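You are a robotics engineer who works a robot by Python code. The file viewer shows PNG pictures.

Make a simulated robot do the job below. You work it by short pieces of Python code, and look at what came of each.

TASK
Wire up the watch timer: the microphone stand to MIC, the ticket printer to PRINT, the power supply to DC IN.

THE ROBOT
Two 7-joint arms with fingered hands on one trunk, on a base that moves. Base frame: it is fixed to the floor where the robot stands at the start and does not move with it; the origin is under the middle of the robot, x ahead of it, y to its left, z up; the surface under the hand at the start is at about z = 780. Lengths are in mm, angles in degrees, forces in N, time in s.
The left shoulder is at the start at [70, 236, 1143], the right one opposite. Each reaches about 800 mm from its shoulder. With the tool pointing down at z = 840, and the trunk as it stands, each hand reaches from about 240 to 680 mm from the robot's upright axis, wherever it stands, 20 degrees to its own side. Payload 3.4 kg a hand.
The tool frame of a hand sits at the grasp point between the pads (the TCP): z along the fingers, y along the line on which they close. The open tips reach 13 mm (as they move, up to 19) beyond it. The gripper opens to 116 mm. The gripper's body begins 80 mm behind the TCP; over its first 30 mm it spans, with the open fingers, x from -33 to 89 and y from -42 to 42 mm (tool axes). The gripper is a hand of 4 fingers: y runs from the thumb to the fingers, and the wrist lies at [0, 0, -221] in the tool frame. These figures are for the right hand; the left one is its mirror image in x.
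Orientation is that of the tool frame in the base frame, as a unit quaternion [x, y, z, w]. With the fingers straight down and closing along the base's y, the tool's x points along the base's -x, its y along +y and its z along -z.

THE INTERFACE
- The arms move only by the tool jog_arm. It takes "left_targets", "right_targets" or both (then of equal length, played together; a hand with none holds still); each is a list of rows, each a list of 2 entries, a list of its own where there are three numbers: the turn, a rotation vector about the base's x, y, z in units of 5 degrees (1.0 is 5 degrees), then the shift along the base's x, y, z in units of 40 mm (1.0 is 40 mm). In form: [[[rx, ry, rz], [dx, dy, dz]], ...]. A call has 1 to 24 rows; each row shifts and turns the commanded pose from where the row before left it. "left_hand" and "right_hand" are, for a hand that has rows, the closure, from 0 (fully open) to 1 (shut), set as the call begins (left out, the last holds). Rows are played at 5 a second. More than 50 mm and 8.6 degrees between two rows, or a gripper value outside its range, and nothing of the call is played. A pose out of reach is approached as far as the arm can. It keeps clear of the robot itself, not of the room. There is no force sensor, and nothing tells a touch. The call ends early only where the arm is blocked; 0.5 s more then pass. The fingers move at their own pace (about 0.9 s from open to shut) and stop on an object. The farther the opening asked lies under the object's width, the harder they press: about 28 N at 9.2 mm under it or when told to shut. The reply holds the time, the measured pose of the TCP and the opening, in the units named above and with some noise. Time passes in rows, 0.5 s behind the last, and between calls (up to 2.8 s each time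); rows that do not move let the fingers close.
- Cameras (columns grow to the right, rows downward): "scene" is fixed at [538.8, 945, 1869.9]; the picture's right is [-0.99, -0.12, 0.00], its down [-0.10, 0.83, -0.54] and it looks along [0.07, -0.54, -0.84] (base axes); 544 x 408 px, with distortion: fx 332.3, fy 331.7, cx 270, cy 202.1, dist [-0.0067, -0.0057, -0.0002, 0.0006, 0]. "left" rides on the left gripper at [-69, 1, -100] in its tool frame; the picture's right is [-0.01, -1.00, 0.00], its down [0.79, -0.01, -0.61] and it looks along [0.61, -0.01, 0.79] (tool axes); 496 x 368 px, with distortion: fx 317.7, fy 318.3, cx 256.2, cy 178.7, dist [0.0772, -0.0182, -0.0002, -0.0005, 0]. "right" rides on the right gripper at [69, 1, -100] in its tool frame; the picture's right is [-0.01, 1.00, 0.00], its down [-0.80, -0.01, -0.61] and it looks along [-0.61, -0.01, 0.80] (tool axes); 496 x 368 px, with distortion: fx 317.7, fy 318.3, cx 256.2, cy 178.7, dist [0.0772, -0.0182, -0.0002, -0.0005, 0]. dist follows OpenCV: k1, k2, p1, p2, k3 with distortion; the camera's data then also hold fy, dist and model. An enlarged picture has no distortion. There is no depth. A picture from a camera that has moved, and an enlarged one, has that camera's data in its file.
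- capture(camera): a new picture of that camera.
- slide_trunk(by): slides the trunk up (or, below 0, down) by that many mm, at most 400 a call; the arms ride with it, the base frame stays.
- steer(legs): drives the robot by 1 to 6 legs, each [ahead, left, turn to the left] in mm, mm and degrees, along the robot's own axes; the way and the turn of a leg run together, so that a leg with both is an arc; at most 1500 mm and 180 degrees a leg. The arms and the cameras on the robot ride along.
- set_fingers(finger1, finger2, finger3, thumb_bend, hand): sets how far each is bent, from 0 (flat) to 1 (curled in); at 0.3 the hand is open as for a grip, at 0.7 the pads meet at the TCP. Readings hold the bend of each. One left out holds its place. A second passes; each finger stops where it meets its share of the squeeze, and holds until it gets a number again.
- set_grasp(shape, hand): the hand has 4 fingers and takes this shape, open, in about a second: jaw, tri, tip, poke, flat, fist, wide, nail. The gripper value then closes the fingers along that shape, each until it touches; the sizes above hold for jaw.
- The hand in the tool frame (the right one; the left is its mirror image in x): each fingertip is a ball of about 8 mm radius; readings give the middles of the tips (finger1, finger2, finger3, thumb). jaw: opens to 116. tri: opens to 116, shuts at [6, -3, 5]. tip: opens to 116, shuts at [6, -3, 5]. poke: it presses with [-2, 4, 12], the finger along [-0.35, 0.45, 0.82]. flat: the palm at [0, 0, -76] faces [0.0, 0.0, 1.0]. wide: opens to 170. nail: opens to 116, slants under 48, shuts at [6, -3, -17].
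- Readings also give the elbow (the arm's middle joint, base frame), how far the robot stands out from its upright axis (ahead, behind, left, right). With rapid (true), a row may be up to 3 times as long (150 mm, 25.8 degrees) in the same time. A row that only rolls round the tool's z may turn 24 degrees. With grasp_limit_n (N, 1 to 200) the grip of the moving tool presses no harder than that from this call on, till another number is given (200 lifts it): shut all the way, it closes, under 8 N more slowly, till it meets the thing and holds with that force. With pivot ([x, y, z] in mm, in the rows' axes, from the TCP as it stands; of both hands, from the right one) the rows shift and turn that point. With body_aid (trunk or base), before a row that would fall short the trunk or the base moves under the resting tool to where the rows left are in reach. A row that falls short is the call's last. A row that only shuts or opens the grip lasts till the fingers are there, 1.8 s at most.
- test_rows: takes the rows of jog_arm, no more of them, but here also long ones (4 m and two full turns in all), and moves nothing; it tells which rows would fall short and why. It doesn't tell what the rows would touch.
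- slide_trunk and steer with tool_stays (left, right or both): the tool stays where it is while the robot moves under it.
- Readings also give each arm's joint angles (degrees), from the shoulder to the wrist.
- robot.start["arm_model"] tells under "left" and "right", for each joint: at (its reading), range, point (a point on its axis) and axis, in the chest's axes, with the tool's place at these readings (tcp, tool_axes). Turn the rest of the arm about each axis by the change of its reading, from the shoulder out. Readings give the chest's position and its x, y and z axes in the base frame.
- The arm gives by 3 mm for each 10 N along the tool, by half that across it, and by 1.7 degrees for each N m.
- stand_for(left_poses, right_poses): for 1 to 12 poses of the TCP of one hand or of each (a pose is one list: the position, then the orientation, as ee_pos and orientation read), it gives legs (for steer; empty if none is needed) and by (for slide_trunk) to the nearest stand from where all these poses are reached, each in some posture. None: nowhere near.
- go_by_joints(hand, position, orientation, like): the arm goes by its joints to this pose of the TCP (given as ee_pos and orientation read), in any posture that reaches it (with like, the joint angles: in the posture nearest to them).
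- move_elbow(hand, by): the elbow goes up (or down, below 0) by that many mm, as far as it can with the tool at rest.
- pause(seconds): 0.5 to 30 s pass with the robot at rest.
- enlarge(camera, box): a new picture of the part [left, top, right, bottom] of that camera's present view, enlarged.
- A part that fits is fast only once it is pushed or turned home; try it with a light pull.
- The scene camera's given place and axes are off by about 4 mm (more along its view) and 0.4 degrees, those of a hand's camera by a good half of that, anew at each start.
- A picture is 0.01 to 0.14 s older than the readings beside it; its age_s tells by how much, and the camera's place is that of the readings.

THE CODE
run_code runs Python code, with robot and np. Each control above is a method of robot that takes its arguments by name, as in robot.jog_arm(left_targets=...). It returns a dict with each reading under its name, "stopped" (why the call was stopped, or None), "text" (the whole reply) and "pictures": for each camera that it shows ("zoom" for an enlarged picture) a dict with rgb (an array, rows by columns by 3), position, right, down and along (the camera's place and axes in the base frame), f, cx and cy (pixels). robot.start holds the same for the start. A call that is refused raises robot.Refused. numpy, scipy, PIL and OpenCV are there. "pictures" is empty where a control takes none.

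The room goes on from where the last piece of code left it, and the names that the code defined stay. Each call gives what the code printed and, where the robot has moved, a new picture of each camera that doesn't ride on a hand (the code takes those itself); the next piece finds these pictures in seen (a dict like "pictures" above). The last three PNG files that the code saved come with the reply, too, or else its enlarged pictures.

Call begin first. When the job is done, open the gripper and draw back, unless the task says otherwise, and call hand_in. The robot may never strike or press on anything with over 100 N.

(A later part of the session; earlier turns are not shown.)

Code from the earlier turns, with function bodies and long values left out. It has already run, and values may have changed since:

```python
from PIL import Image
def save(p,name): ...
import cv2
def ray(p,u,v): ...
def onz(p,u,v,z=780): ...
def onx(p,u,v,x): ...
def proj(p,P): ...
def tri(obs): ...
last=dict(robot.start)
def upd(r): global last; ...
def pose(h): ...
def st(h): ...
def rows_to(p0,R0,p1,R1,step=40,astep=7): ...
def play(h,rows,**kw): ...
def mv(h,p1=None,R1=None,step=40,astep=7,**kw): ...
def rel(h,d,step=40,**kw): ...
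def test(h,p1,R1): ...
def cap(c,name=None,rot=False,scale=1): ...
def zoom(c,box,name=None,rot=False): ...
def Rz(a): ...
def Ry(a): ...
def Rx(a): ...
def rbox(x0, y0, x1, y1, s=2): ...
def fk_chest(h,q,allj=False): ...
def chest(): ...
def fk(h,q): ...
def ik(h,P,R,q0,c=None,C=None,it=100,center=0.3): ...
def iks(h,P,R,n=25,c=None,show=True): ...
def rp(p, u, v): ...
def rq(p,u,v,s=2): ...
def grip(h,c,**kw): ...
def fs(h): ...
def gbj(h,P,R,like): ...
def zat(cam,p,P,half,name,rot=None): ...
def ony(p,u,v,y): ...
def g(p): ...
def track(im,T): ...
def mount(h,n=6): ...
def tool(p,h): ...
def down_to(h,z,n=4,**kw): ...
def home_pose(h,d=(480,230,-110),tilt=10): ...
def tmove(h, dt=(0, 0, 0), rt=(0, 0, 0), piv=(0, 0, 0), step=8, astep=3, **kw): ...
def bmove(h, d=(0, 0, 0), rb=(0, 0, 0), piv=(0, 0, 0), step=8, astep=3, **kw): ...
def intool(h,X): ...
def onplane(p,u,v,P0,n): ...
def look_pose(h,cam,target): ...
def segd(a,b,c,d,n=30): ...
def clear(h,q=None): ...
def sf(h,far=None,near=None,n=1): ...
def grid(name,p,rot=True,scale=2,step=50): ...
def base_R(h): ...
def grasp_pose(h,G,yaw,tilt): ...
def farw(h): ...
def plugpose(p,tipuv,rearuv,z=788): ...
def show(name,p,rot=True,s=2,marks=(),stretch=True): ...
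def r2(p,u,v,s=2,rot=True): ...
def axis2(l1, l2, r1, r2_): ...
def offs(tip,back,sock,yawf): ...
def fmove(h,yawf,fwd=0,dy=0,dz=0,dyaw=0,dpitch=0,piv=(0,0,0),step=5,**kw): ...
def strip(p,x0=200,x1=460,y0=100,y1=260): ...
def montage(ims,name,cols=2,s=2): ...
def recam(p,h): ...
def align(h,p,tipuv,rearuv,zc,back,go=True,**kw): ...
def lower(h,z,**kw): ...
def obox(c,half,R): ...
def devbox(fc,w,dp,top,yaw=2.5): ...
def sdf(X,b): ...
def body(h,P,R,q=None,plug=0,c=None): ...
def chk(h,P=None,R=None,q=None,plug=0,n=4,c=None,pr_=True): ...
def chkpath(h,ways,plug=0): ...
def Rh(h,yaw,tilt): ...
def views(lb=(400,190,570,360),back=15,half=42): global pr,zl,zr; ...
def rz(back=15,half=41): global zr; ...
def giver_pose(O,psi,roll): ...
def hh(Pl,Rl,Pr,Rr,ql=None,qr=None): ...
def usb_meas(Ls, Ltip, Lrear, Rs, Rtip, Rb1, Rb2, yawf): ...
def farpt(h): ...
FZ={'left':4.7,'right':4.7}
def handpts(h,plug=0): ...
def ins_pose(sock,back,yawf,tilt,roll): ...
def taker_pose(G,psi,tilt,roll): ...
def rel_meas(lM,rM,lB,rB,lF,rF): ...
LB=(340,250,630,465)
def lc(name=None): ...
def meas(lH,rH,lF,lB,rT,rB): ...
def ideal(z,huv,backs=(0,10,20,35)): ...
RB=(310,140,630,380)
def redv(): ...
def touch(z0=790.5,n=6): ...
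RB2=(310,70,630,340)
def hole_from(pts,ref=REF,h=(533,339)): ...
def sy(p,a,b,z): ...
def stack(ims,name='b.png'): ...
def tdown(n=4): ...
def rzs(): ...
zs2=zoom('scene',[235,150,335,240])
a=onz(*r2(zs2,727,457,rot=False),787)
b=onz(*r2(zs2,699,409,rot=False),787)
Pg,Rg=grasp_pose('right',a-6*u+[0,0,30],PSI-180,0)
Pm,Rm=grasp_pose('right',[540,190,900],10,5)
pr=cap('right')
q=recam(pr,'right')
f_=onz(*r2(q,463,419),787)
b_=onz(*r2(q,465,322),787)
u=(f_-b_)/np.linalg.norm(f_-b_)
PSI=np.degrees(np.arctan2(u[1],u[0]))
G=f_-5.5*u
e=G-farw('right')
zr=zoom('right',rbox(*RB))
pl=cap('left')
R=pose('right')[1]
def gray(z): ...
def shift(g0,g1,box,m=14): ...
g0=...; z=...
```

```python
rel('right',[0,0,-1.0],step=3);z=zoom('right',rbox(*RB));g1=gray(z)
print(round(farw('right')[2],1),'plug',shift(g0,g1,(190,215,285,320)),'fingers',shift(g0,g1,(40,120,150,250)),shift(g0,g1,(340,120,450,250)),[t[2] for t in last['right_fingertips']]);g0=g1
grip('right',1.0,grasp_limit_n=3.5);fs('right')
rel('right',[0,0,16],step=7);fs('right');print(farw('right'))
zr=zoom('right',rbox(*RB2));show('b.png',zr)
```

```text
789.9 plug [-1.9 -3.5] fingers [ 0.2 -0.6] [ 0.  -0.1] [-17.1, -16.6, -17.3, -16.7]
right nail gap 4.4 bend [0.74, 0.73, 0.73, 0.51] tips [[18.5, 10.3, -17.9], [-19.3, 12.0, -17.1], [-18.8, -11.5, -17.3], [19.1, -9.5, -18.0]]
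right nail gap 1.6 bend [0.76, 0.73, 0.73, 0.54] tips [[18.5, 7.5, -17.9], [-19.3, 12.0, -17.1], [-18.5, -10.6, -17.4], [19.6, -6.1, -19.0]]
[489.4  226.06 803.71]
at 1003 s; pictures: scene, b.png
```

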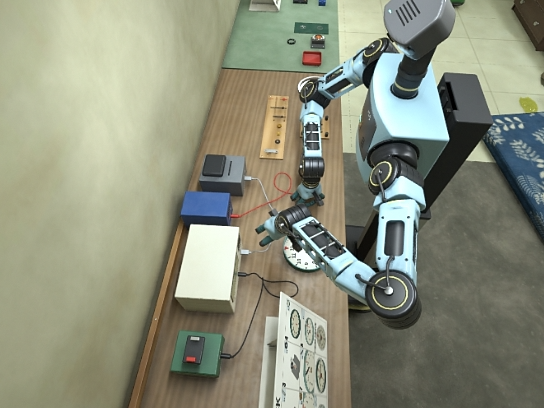

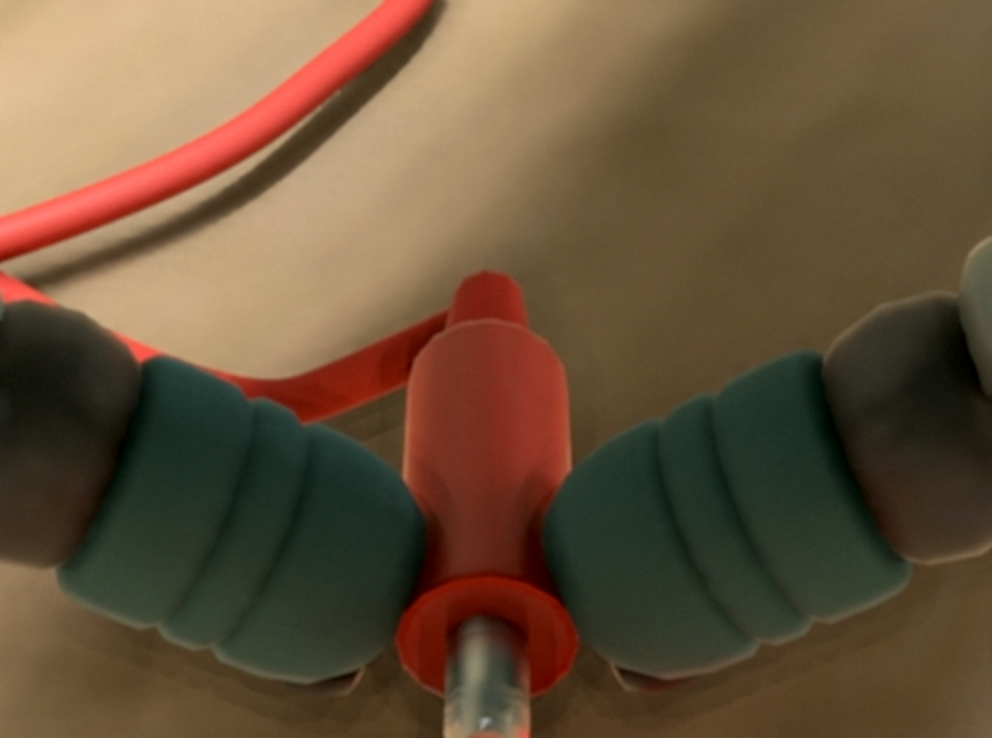

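```python
import inspect
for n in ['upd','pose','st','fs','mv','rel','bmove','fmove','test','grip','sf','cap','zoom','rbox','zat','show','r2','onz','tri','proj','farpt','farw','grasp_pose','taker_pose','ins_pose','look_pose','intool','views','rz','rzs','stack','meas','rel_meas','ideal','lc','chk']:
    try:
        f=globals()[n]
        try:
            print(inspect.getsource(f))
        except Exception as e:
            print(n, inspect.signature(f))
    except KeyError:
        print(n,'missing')
st()
```

```text
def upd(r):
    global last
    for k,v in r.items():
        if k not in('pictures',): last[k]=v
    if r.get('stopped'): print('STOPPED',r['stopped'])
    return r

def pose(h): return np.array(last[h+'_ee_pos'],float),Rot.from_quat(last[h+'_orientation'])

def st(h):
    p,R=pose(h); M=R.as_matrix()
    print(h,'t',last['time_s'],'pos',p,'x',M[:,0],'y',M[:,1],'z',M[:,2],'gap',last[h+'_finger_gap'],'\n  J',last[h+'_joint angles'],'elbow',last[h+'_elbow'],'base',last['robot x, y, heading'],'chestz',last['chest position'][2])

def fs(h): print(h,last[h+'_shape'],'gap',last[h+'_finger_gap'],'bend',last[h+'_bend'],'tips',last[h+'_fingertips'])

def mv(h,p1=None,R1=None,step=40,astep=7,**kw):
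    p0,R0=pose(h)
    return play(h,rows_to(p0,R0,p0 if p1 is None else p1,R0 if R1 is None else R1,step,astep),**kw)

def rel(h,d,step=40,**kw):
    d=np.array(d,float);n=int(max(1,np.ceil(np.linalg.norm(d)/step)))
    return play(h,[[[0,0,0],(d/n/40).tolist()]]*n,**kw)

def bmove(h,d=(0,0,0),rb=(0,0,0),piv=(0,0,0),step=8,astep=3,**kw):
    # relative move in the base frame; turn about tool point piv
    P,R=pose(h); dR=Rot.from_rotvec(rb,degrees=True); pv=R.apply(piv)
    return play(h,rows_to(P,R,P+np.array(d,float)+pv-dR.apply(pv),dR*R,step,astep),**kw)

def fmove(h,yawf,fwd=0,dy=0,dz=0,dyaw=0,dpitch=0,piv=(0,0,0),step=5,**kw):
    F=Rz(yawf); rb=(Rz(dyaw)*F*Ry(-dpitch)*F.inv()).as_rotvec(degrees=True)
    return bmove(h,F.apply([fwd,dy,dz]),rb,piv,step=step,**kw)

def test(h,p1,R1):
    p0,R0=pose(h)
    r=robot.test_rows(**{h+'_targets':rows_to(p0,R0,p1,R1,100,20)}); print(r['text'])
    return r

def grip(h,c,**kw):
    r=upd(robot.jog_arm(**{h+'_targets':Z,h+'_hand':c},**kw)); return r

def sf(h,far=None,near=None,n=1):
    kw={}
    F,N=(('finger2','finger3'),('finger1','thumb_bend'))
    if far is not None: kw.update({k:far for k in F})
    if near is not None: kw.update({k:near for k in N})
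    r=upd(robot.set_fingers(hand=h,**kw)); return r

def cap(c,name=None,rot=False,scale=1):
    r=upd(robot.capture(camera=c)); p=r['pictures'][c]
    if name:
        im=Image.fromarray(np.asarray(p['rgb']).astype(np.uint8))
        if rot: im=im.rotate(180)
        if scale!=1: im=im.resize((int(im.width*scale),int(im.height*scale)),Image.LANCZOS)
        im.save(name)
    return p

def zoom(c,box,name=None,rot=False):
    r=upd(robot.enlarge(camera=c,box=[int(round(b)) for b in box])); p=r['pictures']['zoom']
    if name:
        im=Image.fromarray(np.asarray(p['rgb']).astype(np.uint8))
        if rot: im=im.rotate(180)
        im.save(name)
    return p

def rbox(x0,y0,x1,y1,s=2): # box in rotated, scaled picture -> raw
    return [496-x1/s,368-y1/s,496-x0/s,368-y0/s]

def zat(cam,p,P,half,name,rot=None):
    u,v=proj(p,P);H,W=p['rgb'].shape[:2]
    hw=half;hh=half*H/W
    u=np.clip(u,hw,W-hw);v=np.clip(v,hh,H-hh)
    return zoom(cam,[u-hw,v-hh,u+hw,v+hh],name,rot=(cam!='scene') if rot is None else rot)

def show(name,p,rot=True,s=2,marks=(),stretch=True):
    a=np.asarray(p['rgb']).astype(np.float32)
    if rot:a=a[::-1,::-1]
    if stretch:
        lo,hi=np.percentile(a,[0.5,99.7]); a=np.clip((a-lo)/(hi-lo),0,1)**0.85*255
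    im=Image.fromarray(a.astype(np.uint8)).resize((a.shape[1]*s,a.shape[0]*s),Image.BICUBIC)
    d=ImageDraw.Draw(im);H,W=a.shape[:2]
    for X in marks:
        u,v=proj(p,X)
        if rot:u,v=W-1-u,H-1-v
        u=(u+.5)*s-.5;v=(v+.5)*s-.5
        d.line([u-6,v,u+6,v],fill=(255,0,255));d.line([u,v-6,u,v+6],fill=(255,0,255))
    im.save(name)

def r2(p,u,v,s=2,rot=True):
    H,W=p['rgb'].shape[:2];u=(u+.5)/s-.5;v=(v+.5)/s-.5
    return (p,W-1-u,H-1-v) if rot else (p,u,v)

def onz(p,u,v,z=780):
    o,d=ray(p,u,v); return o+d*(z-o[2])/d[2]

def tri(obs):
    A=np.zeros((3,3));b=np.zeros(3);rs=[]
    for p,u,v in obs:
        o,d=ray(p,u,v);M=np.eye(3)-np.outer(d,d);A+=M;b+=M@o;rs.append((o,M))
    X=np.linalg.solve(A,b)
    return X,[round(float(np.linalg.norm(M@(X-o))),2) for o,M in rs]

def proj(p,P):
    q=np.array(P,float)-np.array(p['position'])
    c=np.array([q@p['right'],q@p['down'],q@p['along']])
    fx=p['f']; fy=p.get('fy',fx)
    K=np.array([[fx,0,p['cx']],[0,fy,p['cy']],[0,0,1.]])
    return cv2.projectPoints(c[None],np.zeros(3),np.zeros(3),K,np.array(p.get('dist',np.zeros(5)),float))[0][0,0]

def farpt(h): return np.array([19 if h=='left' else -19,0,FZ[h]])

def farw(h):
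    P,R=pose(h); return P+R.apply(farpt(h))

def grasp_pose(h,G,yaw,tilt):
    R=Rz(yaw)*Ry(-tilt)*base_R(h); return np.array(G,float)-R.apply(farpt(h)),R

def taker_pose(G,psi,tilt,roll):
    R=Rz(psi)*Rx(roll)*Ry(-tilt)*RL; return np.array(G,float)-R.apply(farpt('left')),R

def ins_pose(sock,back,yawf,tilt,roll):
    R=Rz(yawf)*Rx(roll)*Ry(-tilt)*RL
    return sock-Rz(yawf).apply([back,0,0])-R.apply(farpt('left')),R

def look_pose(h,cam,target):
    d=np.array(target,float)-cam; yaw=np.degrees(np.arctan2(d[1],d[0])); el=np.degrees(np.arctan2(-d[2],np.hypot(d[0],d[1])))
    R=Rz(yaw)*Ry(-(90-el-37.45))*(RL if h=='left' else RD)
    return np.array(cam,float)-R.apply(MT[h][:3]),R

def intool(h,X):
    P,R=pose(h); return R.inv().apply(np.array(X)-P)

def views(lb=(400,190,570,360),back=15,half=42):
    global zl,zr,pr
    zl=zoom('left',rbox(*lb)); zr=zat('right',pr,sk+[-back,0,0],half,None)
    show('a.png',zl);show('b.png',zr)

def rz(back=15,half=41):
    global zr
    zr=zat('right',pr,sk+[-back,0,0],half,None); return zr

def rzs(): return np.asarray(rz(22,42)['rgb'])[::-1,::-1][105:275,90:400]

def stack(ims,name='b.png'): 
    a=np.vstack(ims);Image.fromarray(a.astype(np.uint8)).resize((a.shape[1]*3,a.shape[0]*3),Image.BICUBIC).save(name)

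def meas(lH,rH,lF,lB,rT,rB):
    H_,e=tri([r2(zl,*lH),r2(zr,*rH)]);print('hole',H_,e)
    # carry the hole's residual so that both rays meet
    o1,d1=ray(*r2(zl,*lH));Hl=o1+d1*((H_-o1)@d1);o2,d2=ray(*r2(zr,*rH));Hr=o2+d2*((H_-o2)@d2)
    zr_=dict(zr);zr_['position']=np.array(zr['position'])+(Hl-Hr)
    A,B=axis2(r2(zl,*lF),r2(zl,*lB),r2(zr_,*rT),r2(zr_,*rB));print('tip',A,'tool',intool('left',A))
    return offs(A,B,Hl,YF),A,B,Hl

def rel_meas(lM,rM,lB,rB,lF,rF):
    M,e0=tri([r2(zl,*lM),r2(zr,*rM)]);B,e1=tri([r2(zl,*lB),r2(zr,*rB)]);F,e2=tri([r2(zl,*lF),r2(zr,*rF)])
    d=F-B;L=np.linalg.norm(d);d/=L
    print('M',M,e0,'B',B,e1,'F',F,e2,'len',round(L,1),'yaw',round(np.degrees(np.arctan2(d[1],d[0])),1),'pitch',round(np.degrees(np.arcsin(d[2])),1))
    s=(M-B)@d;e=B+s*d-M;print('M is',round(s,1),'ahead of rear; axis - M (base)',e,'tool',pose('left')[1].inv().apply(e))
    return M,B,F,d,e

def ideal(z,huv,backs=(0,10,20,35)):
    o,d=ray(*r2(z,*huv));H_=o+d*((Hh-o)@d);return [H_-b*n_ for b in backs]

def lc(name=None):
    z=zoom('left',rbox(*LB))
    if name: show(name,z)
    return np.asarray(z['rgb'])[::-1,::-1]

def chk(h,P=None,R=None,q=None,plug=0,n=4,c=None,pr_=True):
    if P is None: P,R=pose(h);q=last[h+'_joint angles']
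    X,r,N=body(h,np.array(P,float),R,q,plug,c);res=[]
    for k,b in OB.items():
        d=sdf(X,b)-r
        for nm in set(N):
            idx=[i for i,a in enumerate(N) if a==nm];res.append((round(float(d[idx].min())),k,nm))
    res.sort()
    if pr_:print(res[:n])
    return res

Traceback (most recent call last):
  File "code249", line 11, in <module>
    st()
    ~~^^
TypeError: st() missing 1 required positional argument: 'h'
at 1003 s; pictures: none, as the robot has not moved
```

```python
st('left');st('right');fs('right');fs('left')
print(FZ, farw('right'))
s=zoom('scene',[60,130,420,400]);show('a.png',s,rot=False)
r=cap('right');show('b.png',r)
z=zoom('right',rbox(*RB));show('c.png',z)
```

```text
left t 1002.9 pos [598.4 454.6 946.7] x [ 0.63 -0.63  0.46] y [-0.71 -0.71 -0.  ] z [ 0.33 -0.32 -0.89] gap 39.8 
  J [33.3, 90.8, -59.1, 140.0, 65.2, -46.4, -80.2] elbow [327.4, 735.6, 1237.3] base [234.4, 226.3, -0.2] chestz 1250.0
right t 1002.9 pos [479.9 242.5 786.2] x [-0.5   0.86 -0.  ] y [0.86 0.5  0.  ] z [ 0.  0. -1.] gap 1.6 
  J [43.7, 16.4, -97.3, 106.7, 41.3, -85.4, 65.1] elbow [486.7, -59.7, 1052.7] base [234.4, 226.3, -0.2] chestz 1250.0
right nail gap 1.6 bend [0.76, 0.73, 0.73, 0.54] tips [[18.5, 7.5, -17.9], [-19.3, 12.0, -17.1], [-18.5, -10.6, -17.4], [19.6, -6.1, -19.0]]
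left fingers gap 39.8 bend [0.59, 0.61, 0.61, 0.48] tips [[-18.8, 26.4, -13.9], [19.0, 20.8, 5.4], [18.9, -20.5, 5.1], [-18.9, -26.4, -14.3]]
{'left': 4.7, 'right': -17.5} [489.4  226.06 803.71]
at 1003 s; pictures: a.png, b.png, c.png
```

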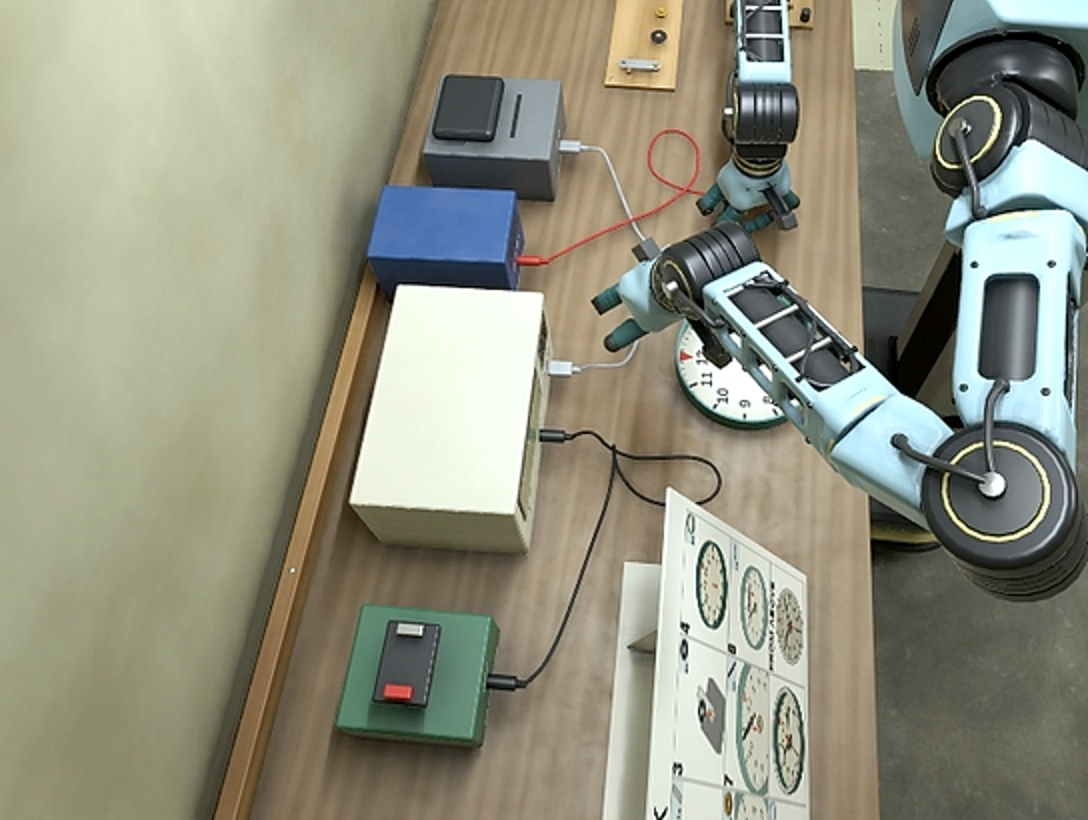

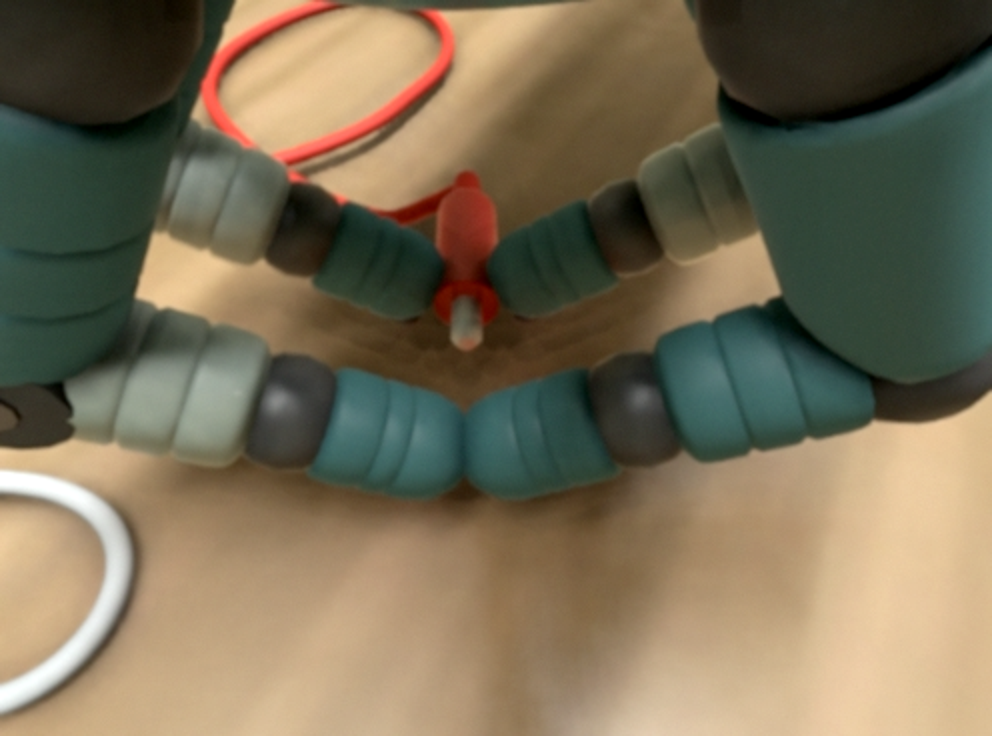

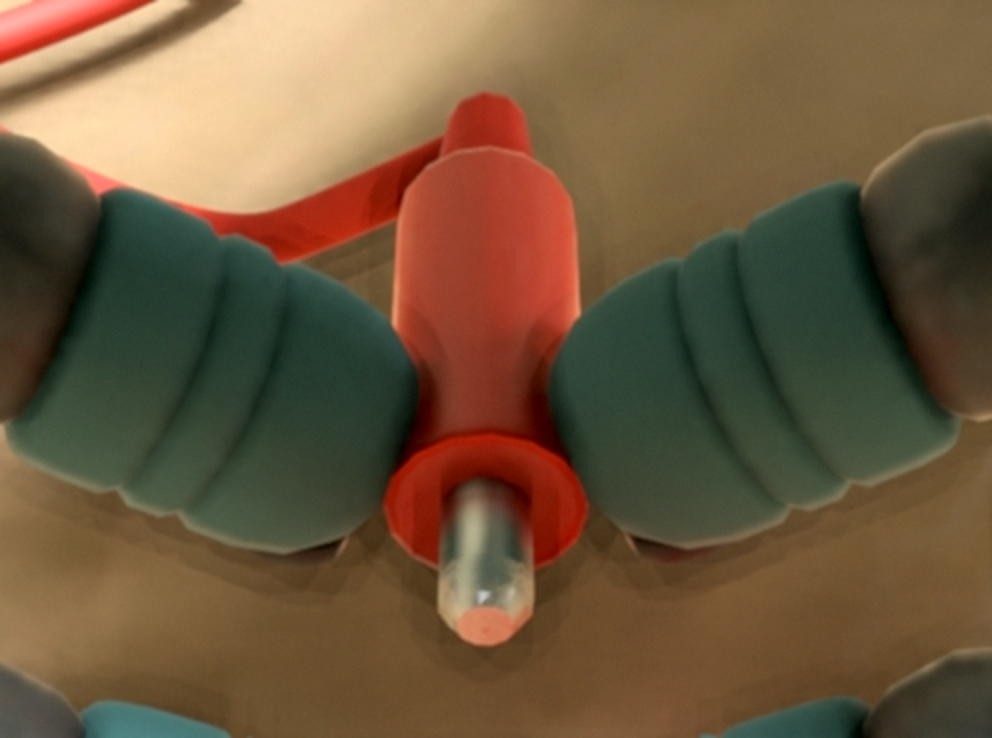

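```python
def rcheck():
    z=zoom('right',rbox(*RB));return np.asarray(z['rgb'])[::-1,::-1]
ims=[]
P,R=grasp_pose('right',[500,228,822],-60,0)
mv('right',P,R,step=6,astep=3);print(farw('right'))
ims.append(rcheck())
P,R=grasp_pose('right',[520,235,828],-10,0)
mv('right',P,R,step=8,astep=5);st('right');fs('right')
ims.append(rcheck())
Image.fromarray(np.hstack(ims).astype(np.uint8)).save('a.png')
s=zoom('scene',[150,140,350,290]);show('b.png',s,rot=False)
```

```text
[500.94 227.97 822.4 ]
right t 1006.8 pos [500.3 237.9 809.6] x [-0.99  0.17 -0.  ] y [ 0.17  0.99 -0.  ] z [-0. -0. -1.] gap 1.6 
  J [56.2, 16.1, -102.8, 108.4, 51.7, -81.6, 18.9] elbow [524.1, -59.2, 1098.4] base [234.4, 226.3, -0.2] chestz 1249.6
right nail gap 1.6 bend [0.76, 0.73, 0.73, 0.54] tips [[18.5, 7.5, -17.9], [-19.3, 12.0, -17.1], [-18.5, -10.6, -17.4], [19.6, -6.1, -19.0]]
at 1007 s; pictures: scene, a.png, b.png
```

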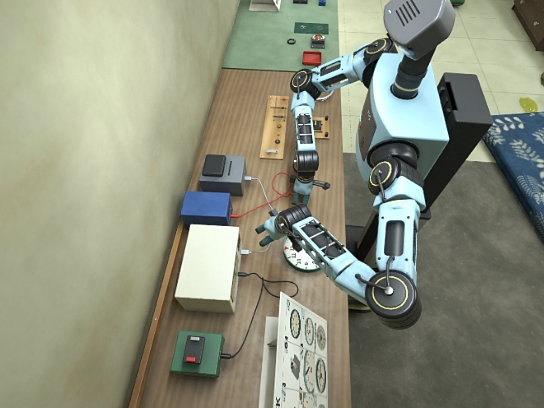

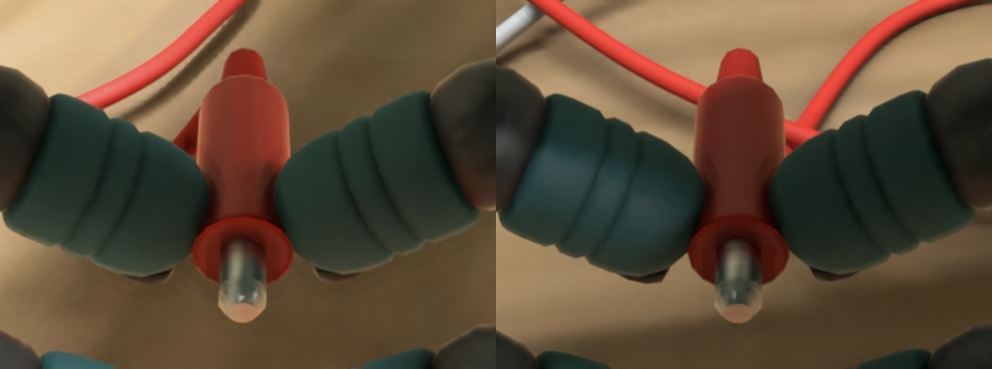

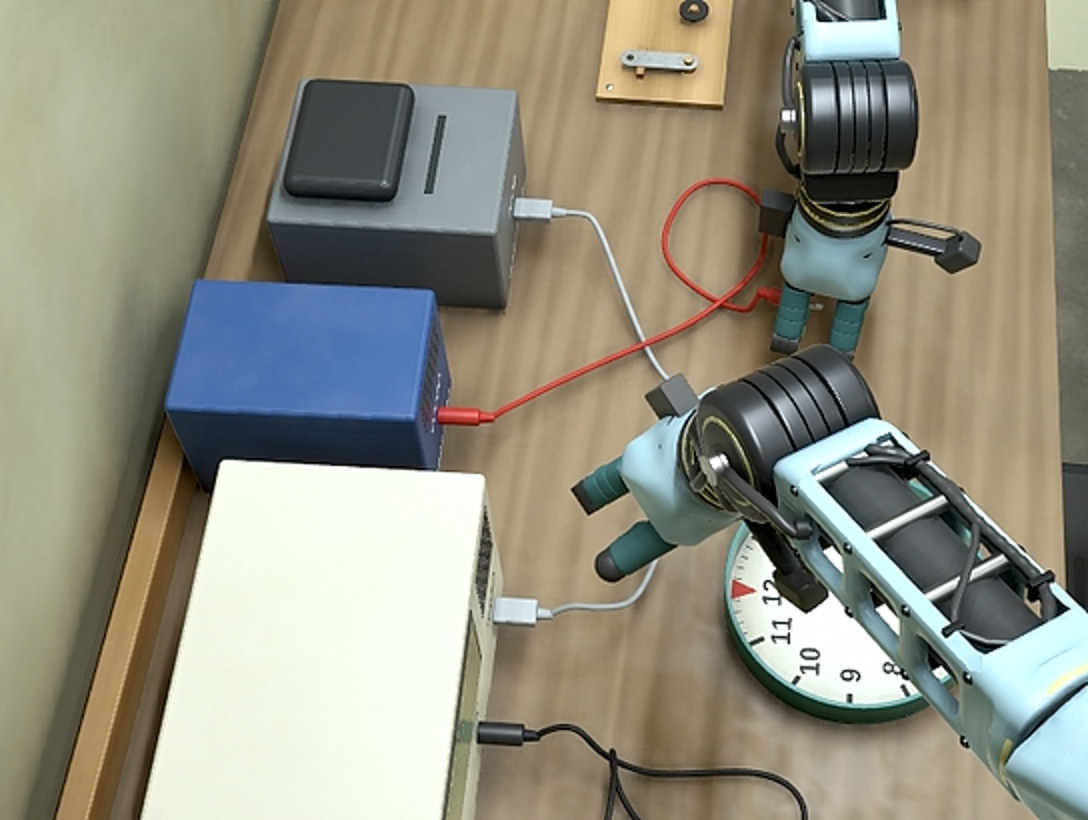

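```python
ims=[]
P,R=grasp_pose('right',[530,245,832],35,0)
mv('right',P,R,step=8,astep=5);st('right');fs('right')
ims.append(rcheck())
P,R=grasp_pose('right',[540,255,836],75,0)
mv('right',P,R,step=8,astep=5);st('right');fs('right')
ims.append(rcheck())
Image.fromarray(np.hstack(ims).astype(np.uint8)).save('a.png')
s=zoom('scene',[150,140,350,290]);show('b.png',s,rot=False)
```

```text
right t 1009.1 pos [513.6 234.3 814.6] x [-0.82 -0.57  0.  ] y [-0.57  0.82  0.01] z [-0.01  0.   -1.  ] gap 1.6 
  J [65.0, 15.4, -108.5, 108.0, 58.5, -75.3, -24.3] elbow [541.7, -55.3, 1125.4] base [234.4, 226.3, -0.2] chestz 1248.9
right nail gap 1.6 bend [0.76, 0.73, 0.73, 0.54] tips [[18.5, 7.5, -17.9], [-19.3, 12.0, -17.1], [-18.5, -10.6, -17.4], [19.6, -6.1, -19.0]]
right t 1011.4 pos [536.7 237.7 817.3] x [-0.26 -0.97  0.  ] y [-0.97  0.26 -0.  ] z [ 0. -0. -1.] gap 1.6 
  J [71.1, 13.2, -112.0, 104.9, 63.9, -70.9, -65.1] elbow [556.2, -45.4, 1152.6] base [234.4, 226.3, -0.2] chestz 1248.9
right nail gap 1.6 bend [0.76, 0.73, 0.73, 0.54] tips [[18.5, 7.5, -17.9], [-19.3, 12.0, -17.1], [-18.5, -10.6, -17.4], [19.6, -6.1, -19.0]]
at 1011 s; pictures: scene, a.png, b.png
```

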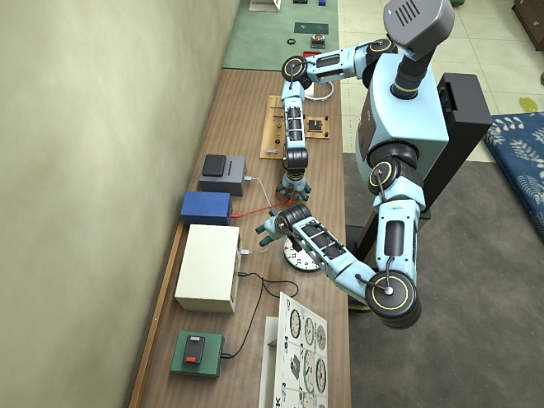

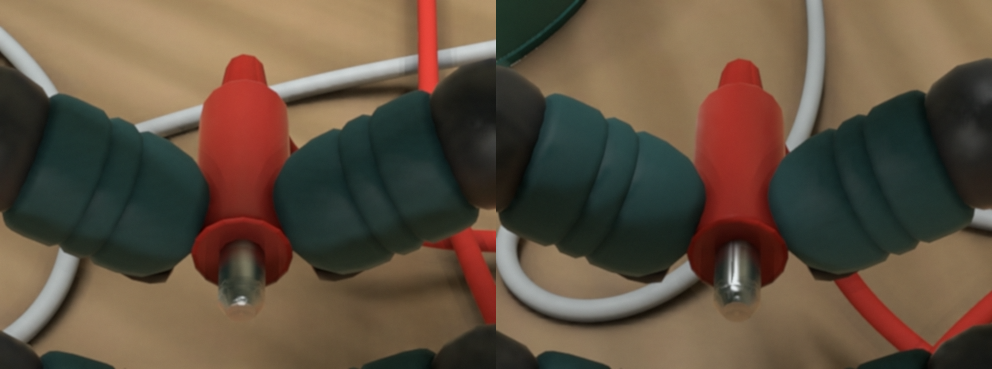

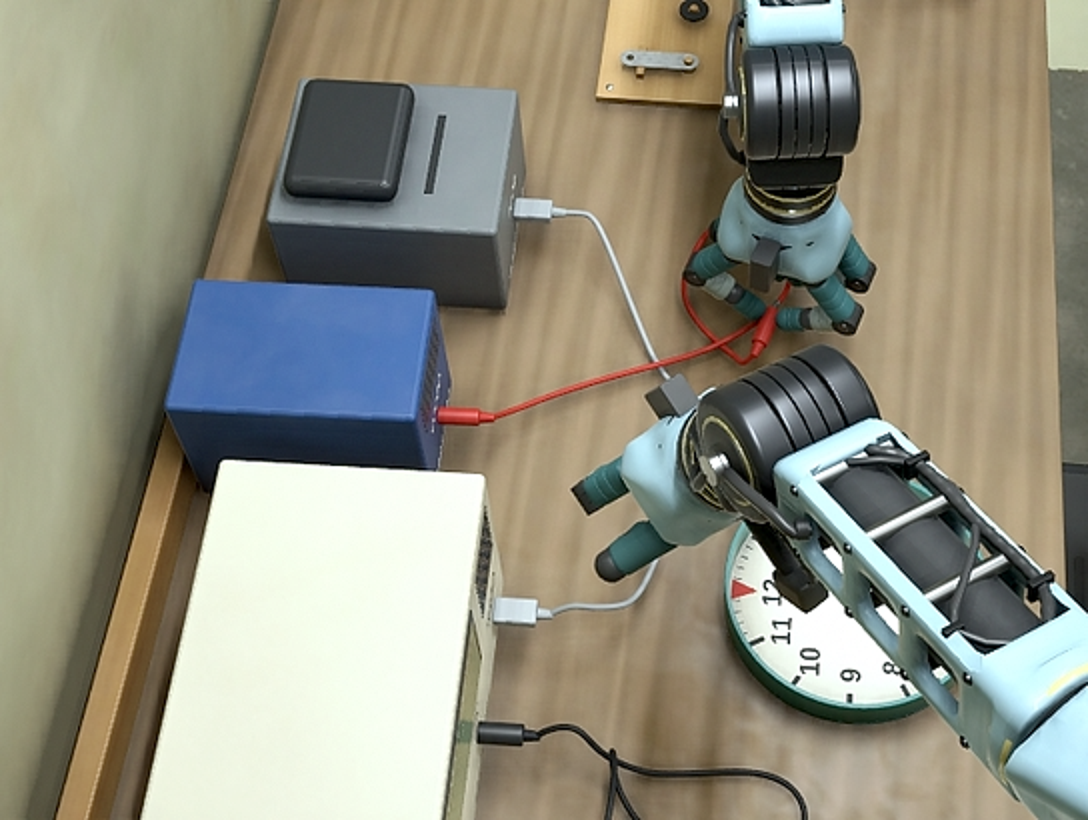

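```python
ims=[]
P,R=grasp_pose('right',[548,272,842],115,0)
mv('right',P,R,step=8,astep=5);st('right');fs('right')
z=zoom('right',rbox(*RB2));show('a.png',z)
s=zoom('scene',[190,160,330,265]);show('b.png',s,rot=False)
G=farw('right');print(G)
u=Rz(-65).apply([1,0,0])
for back in (72,20):
    Pl,Rl=taker_pose(G-back*u,-65,27,13.5);test('left',Pl,Rl)
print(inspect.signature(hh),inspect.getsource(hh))
```

```text
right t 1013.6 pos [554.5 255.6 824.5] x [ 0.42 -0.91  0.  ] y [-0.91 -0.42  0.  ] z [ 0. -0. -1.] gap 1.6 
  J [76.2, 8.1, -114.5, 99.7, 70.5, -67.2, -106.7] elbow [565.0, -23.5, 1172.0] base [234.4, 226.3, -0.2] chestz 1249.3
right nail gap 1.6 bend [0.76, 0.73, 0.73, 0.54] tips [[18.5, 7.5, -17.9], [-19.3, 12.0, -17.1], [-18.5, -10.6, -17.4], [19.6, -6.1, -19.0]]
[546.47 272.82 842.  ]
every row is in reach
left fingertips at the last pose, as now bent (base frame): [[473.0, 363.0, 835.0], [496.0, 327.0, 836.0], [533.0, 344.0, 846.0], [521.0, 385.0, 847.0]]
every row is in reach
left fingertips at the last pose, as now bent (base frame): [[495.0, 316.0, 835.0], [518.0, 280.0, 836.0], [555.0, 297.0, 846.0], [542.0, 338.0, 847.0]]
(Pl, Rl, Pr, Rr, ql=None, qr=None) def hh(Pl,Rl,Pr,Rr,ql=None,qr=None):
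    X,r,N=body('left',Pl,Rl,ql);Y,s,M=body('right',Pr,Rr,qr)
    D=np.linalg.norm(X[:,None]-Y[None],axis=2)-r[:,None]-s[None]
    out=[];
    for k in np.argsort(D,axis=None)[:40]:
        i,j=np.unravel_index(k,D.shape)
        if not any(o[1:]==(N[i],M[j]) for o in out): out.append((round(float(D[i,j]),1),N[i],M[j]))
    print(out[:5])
at 1014 s; pictures: scene, a.png, b.png
```

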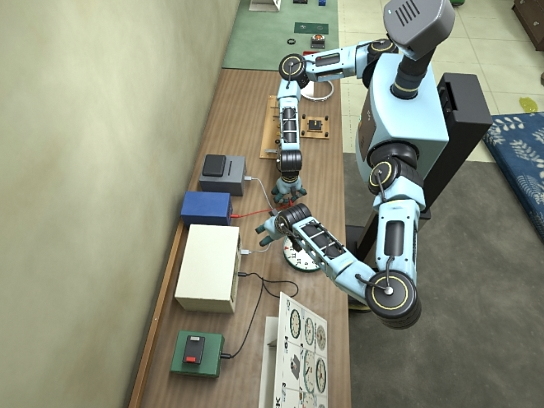

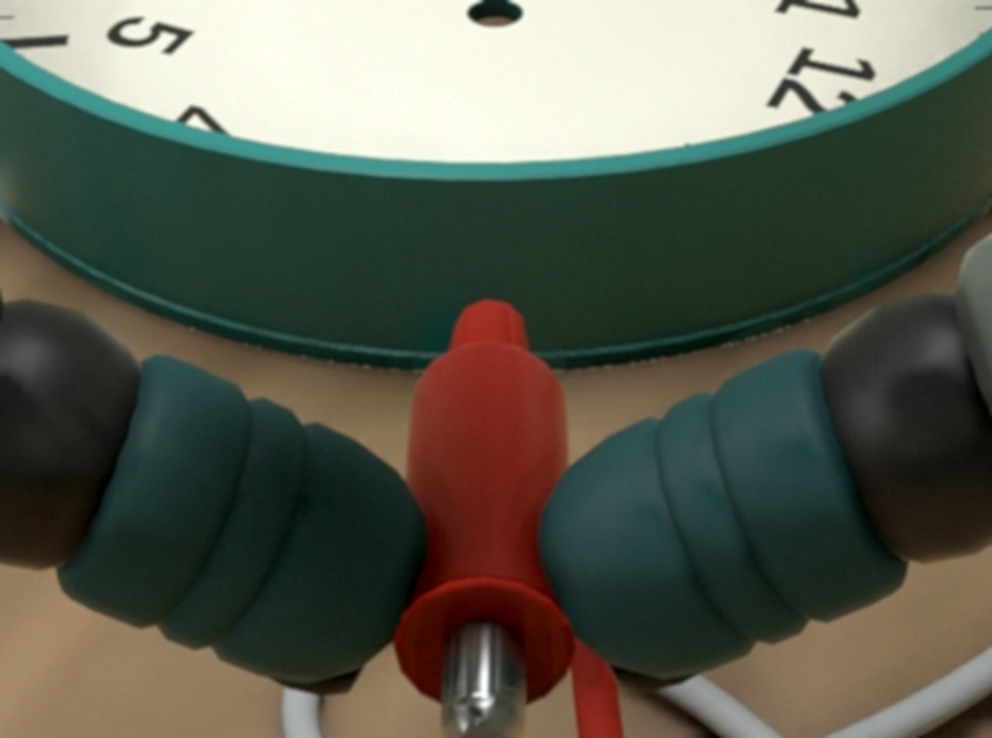

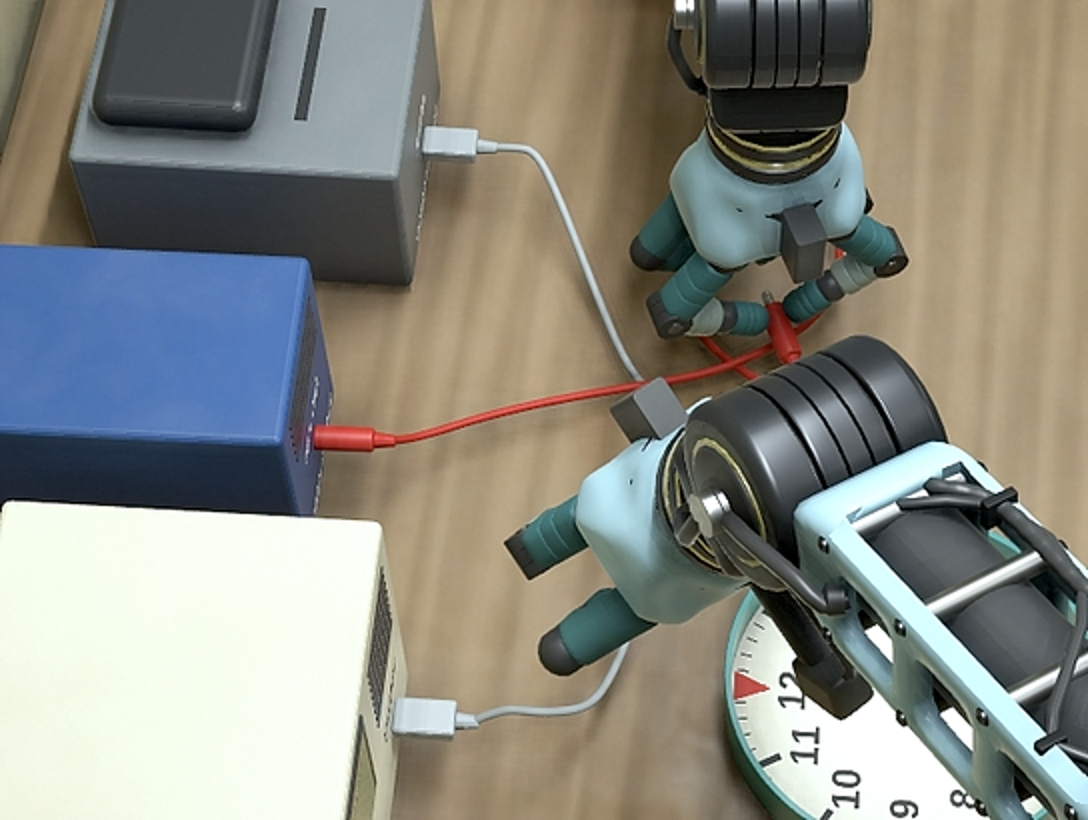

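```python
P,R=grasp_pose('right',[552,272,856],115,0)
mv('right',P,R,step=5,astep=5);st('right')
G=farw('right');print(G)
Pl,Rl=taker_pose(G-66*u+[0,0,0],-65,27,13.5)
Pm,Rm=taker_pose(G-85*u+[0,0,45],-65,27,13.5)
chk('left',Pl,Rl,last['left_joint angles']);chk('left',Pm,Rm,last['left_joint angles'])
Pr,Rr=pose('right');hh(Pl,Rl,Pr,Rr);
Pf,Rf=taker_pose(G-22*u,-65,27,13.5);hh(Pf,Rf,Pr,Rr)
z=zoom('right',rbox(*RB2));show('a.png',z)
```

```text
right t 1014.8 pos [560.8 253.6 839.2] x [ 0.42 -0.91  0.  ] y [-0.91 -0.42 -0.  ] z [ 0. -0. -1.] gap 1.6 
  J [77.9, 9.3, -113.1, 101.0, 72.0, -68.4, -107.4] elbow [566.6, -30.5, 1179.6] base [234.4, 226.3, -0.2] chestz 1249.3
[552.74 270.84 856.67]
[(25, 'clock', 'ntip'), (31, 'clock', 'ndip'), (36, 'clock', 'npip'), (40, 'clock', 'ftip')]
[(70, 'clock', 'ntip'), (75, 'clock', 'ftip'), (76, 'clock', 'ndip'), (81, 'clock', 'npip')]
[(47.9, 'ftip', 'ftip'), (50.3, 'ftip', 'fdip'), (52.8, 'box', 'box'), (53.6, 'fdip', 'fdip'), (54.6, 'fdip', 'fpip')]
[(4.0, 'ftip', 'ftip'), (9.7, 'fdip', 'fdip'), (11.8, 'ftip', 'fdip'), (12.3, 'box', 'box'), (13.2, 'palm', 'box')]
at 1015 s; pictures: scene, a.png
```

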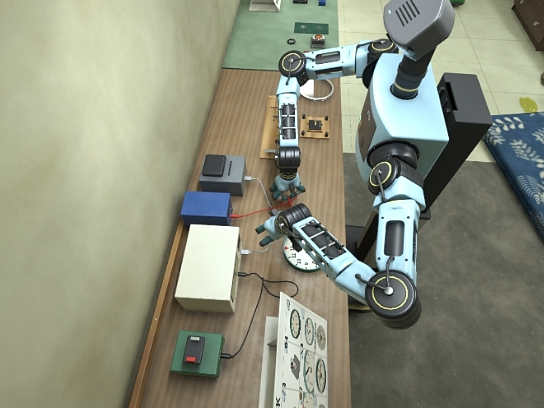

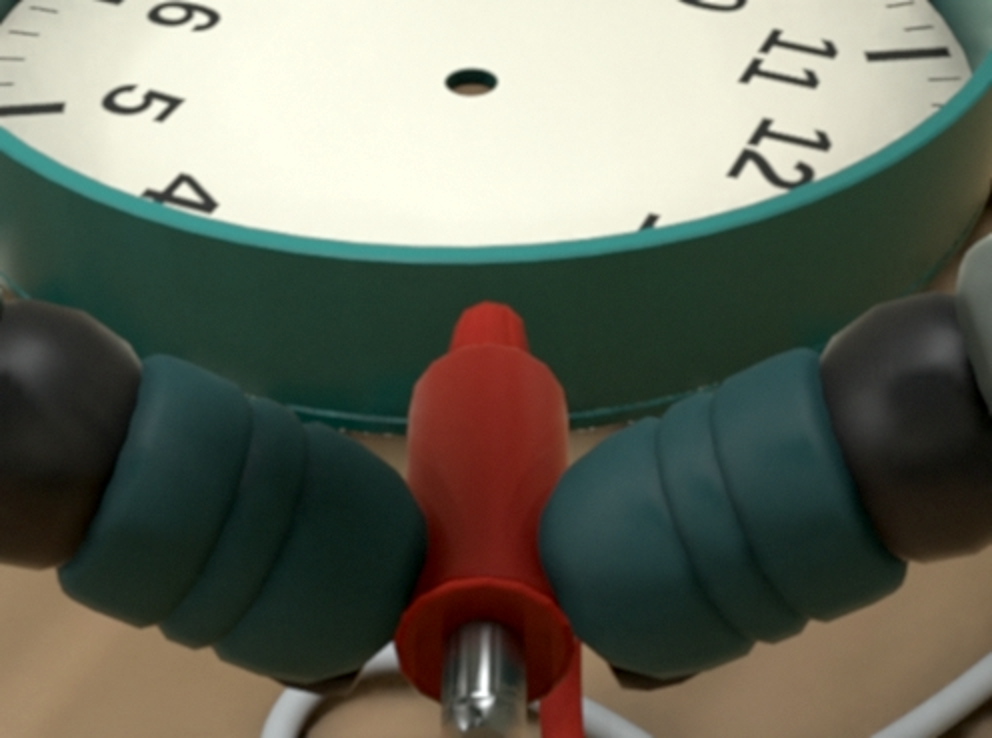

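```python
P0,R0=pose('left')
rows=rows_to(P0,R0,Pm,Rm,30,6)+rows_to(Pm,Rm,Pl,Rl,15,6)
play('left',rows);st('left')
sf('left',far=0.62);fs('left')
zl=zoom('left',rbox(*LB)); zr=zoom('right',rbox(*RB2))
l=cap('left')
show('a.png',zl);show('b.png',zr);show('c.png',l)
```

```text
left t 1016.1 pos [576.4 431.2 932.7] x [ 0.55 -0.7   0.46] y [-0.77 -0.64 -0.05] z [ 0.33 -0.32 -0.89] gap 39.8 
  J [30.4, 88.4, -61.7, 144.0, 53.5, -47.1, -77.1] elbow [332.8, 734.6, 1231.1] base [234.4, 226.3, -0.2] chestz 1249.3
left fingers gap 39.8 bend [0.59, 0.62, 0.62, 0.48] tips [[-18.8, 26.4, -13.9], [19.8, 19.9, 4.5], [19.3, -19.1, 5.6], [-18.9, -26.4, -14.3]]
at 1017 s; pictures: scene, a.png, b.png, c.png
```

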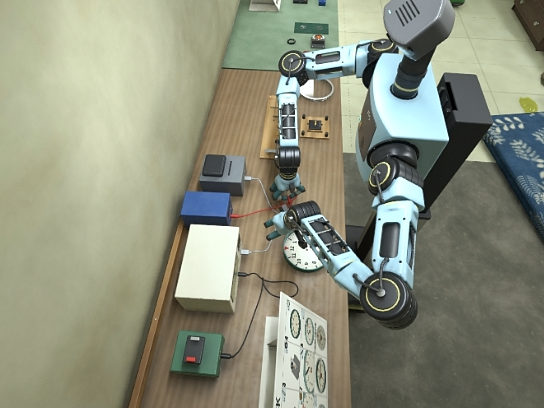

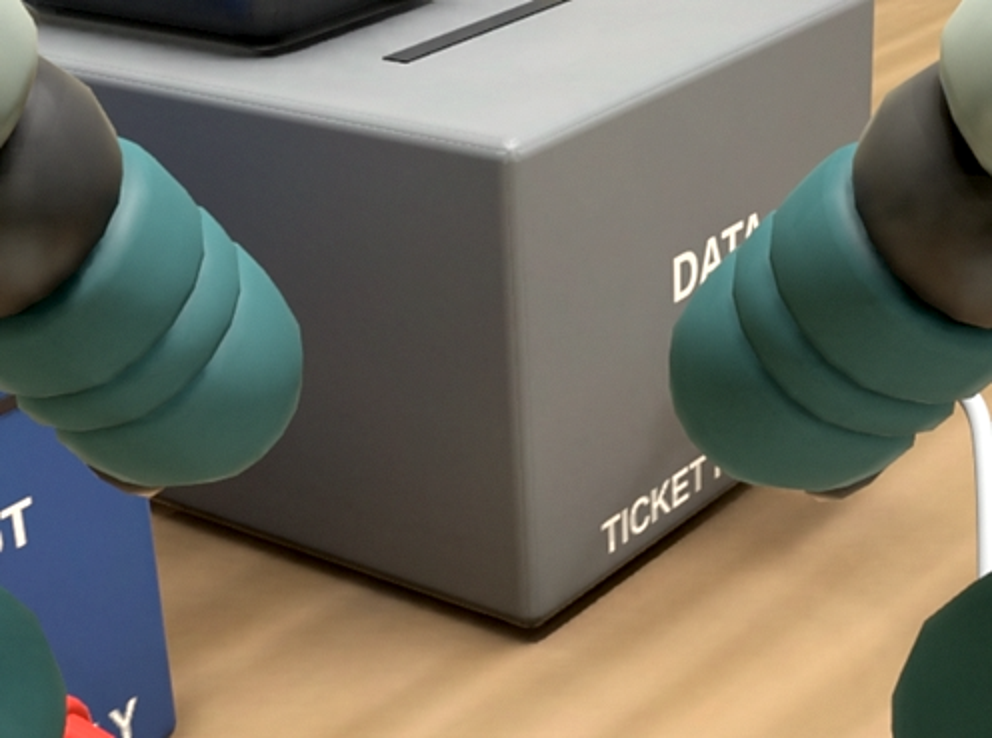

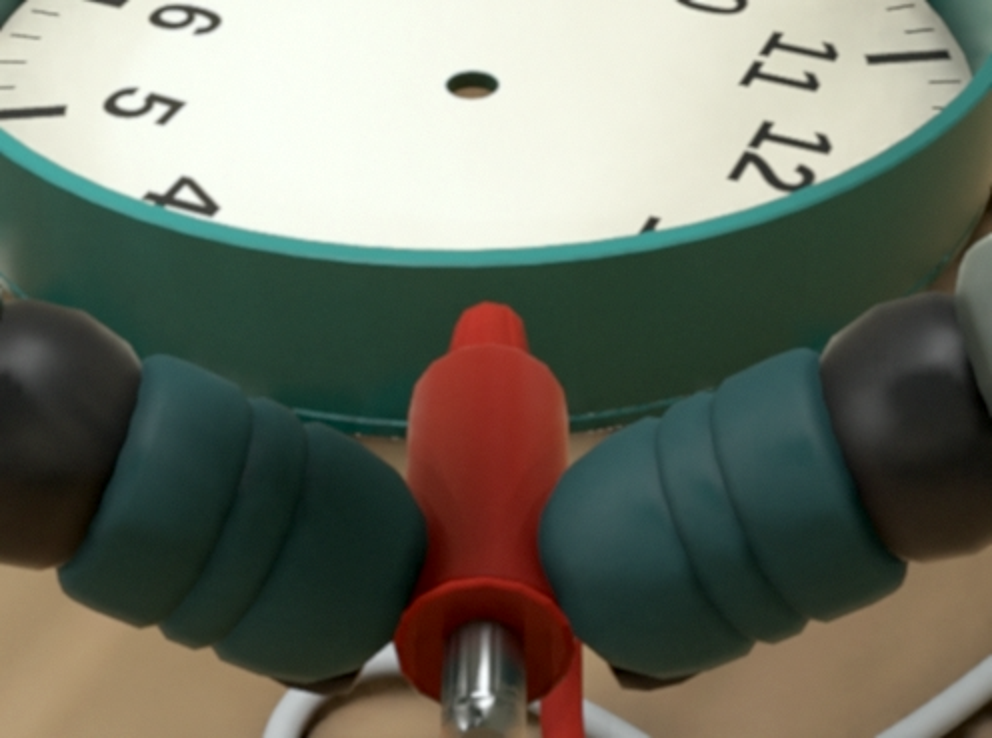

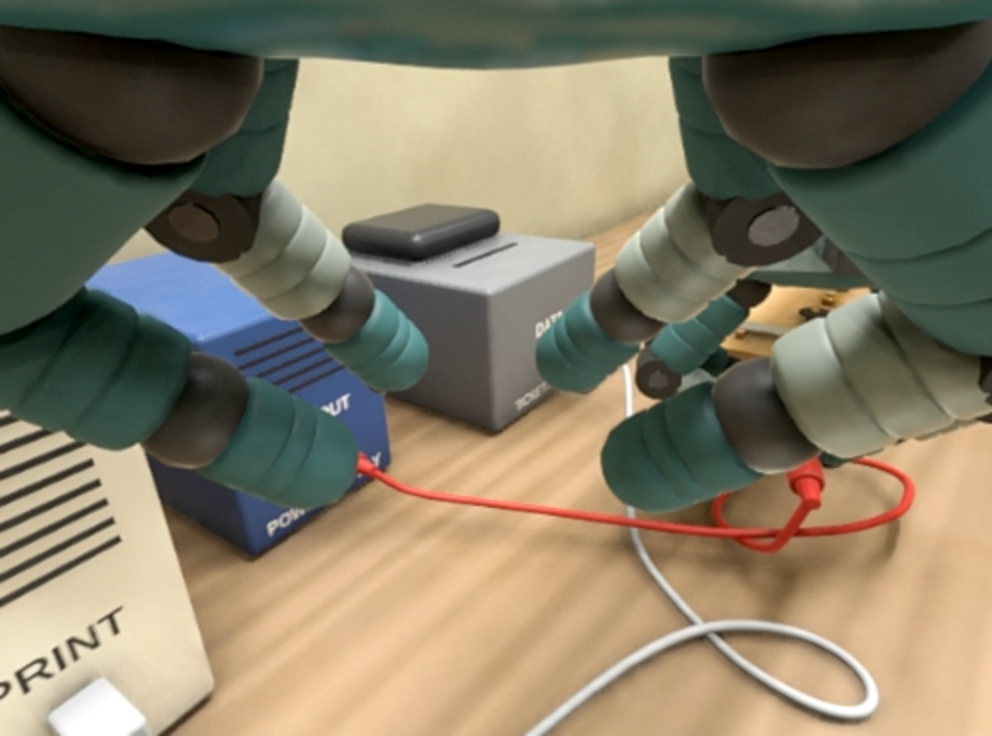

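```python
print([ (j['range']) for j in robot.start['arm_model']['left']['joints']] if 'joints' in robot.start['arm_model']['left'] else robot.start['arm_model']['left'])
print(Pm,Pl)
test('left',Pm,Rm)
P0,R0=pose('left')
rows=rows_to(P0,R0,Pm,Rm,30,6)+rows_to(Pm,Rm,Pl,Rl,15,6)
print(robot.test_rows(left_targets=rows)['text'])
```

```text
{'at': [102.7, 42.88, -67.35, 110.3, -68.76, 115.17, -15.9], 'range': [[-66.0, 170.0], [-23.0, 147.0], [-147.0, 147.0], [2.0, 144.0], [-164.0, 164.0], [-115.0, 115.0], [-172.0, 172.0]], 'point': [[67.6, 169.2, 0.2], [67.6, 236.1, 0.2], [126.2, 291.9, 13.6], [278.1, 402.8, 59.5], [326.5, 329.9, 110.4], [377.3, 150.3, 198.4], [377.5, 150.2, 143.4]], 'axis': [[0.0, -1.0, 0.0], [-0.222, 0.0, 0.9751], [-0.7145, -0.6804, -0.1626], [0.4603, -0.2822, -0.8417], [-0.2462, 0.8703, -0.4265], [0.9617, 0.2739, 0.0038], [-0.004, 0.0003, 1.0]], 'slides': [False, False, False, False, False, False, False], 'tcp': [378.2, 150.2, -23.0], 'tool_axes': [[-1.0, 0.0001, -0.004], [0.0001, 1.0, -0.0003], [0.004, -0.0003, -1.0]]}
[509.7  365.59 897.35] [517.73 348.37 852.35]
left hand would fall short: row 1, 2 (row 1: joint 4 at its end (1 is at the shoulder); short by 49.0 mm and 8.0 degrees; the last pose is in reach with the trunk moved by 50.0 mm; with body_aid the robot looks for a place from which the rows are in reach)
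left fingertips at the last pose, as now bent (base frame): [[474.0, 373.0, 894.0], [498.0, 338.0, 895.0], [532.0, 354.0, 905.0], [521.0, 395.0, 906.0]]
left hand would fall short: row 1, 2, 3, 4 (row 1: joint 4 at its end (1 is at the shoulder); short by 24.0 mm and 4.0 degrees; another posture of the arm reaches the last pose; with body_aid the robot looks for a place from which the rows are in reach)
left fingertips at the last pose, as now bent (base frame): [[482.0, 356.0, 849.0], [506.0, 320.0, 851.0], [540.0, 336.0, 860.0], [529.0, 378.0, 862.0]]
at 1017 s; pictures: scene
```

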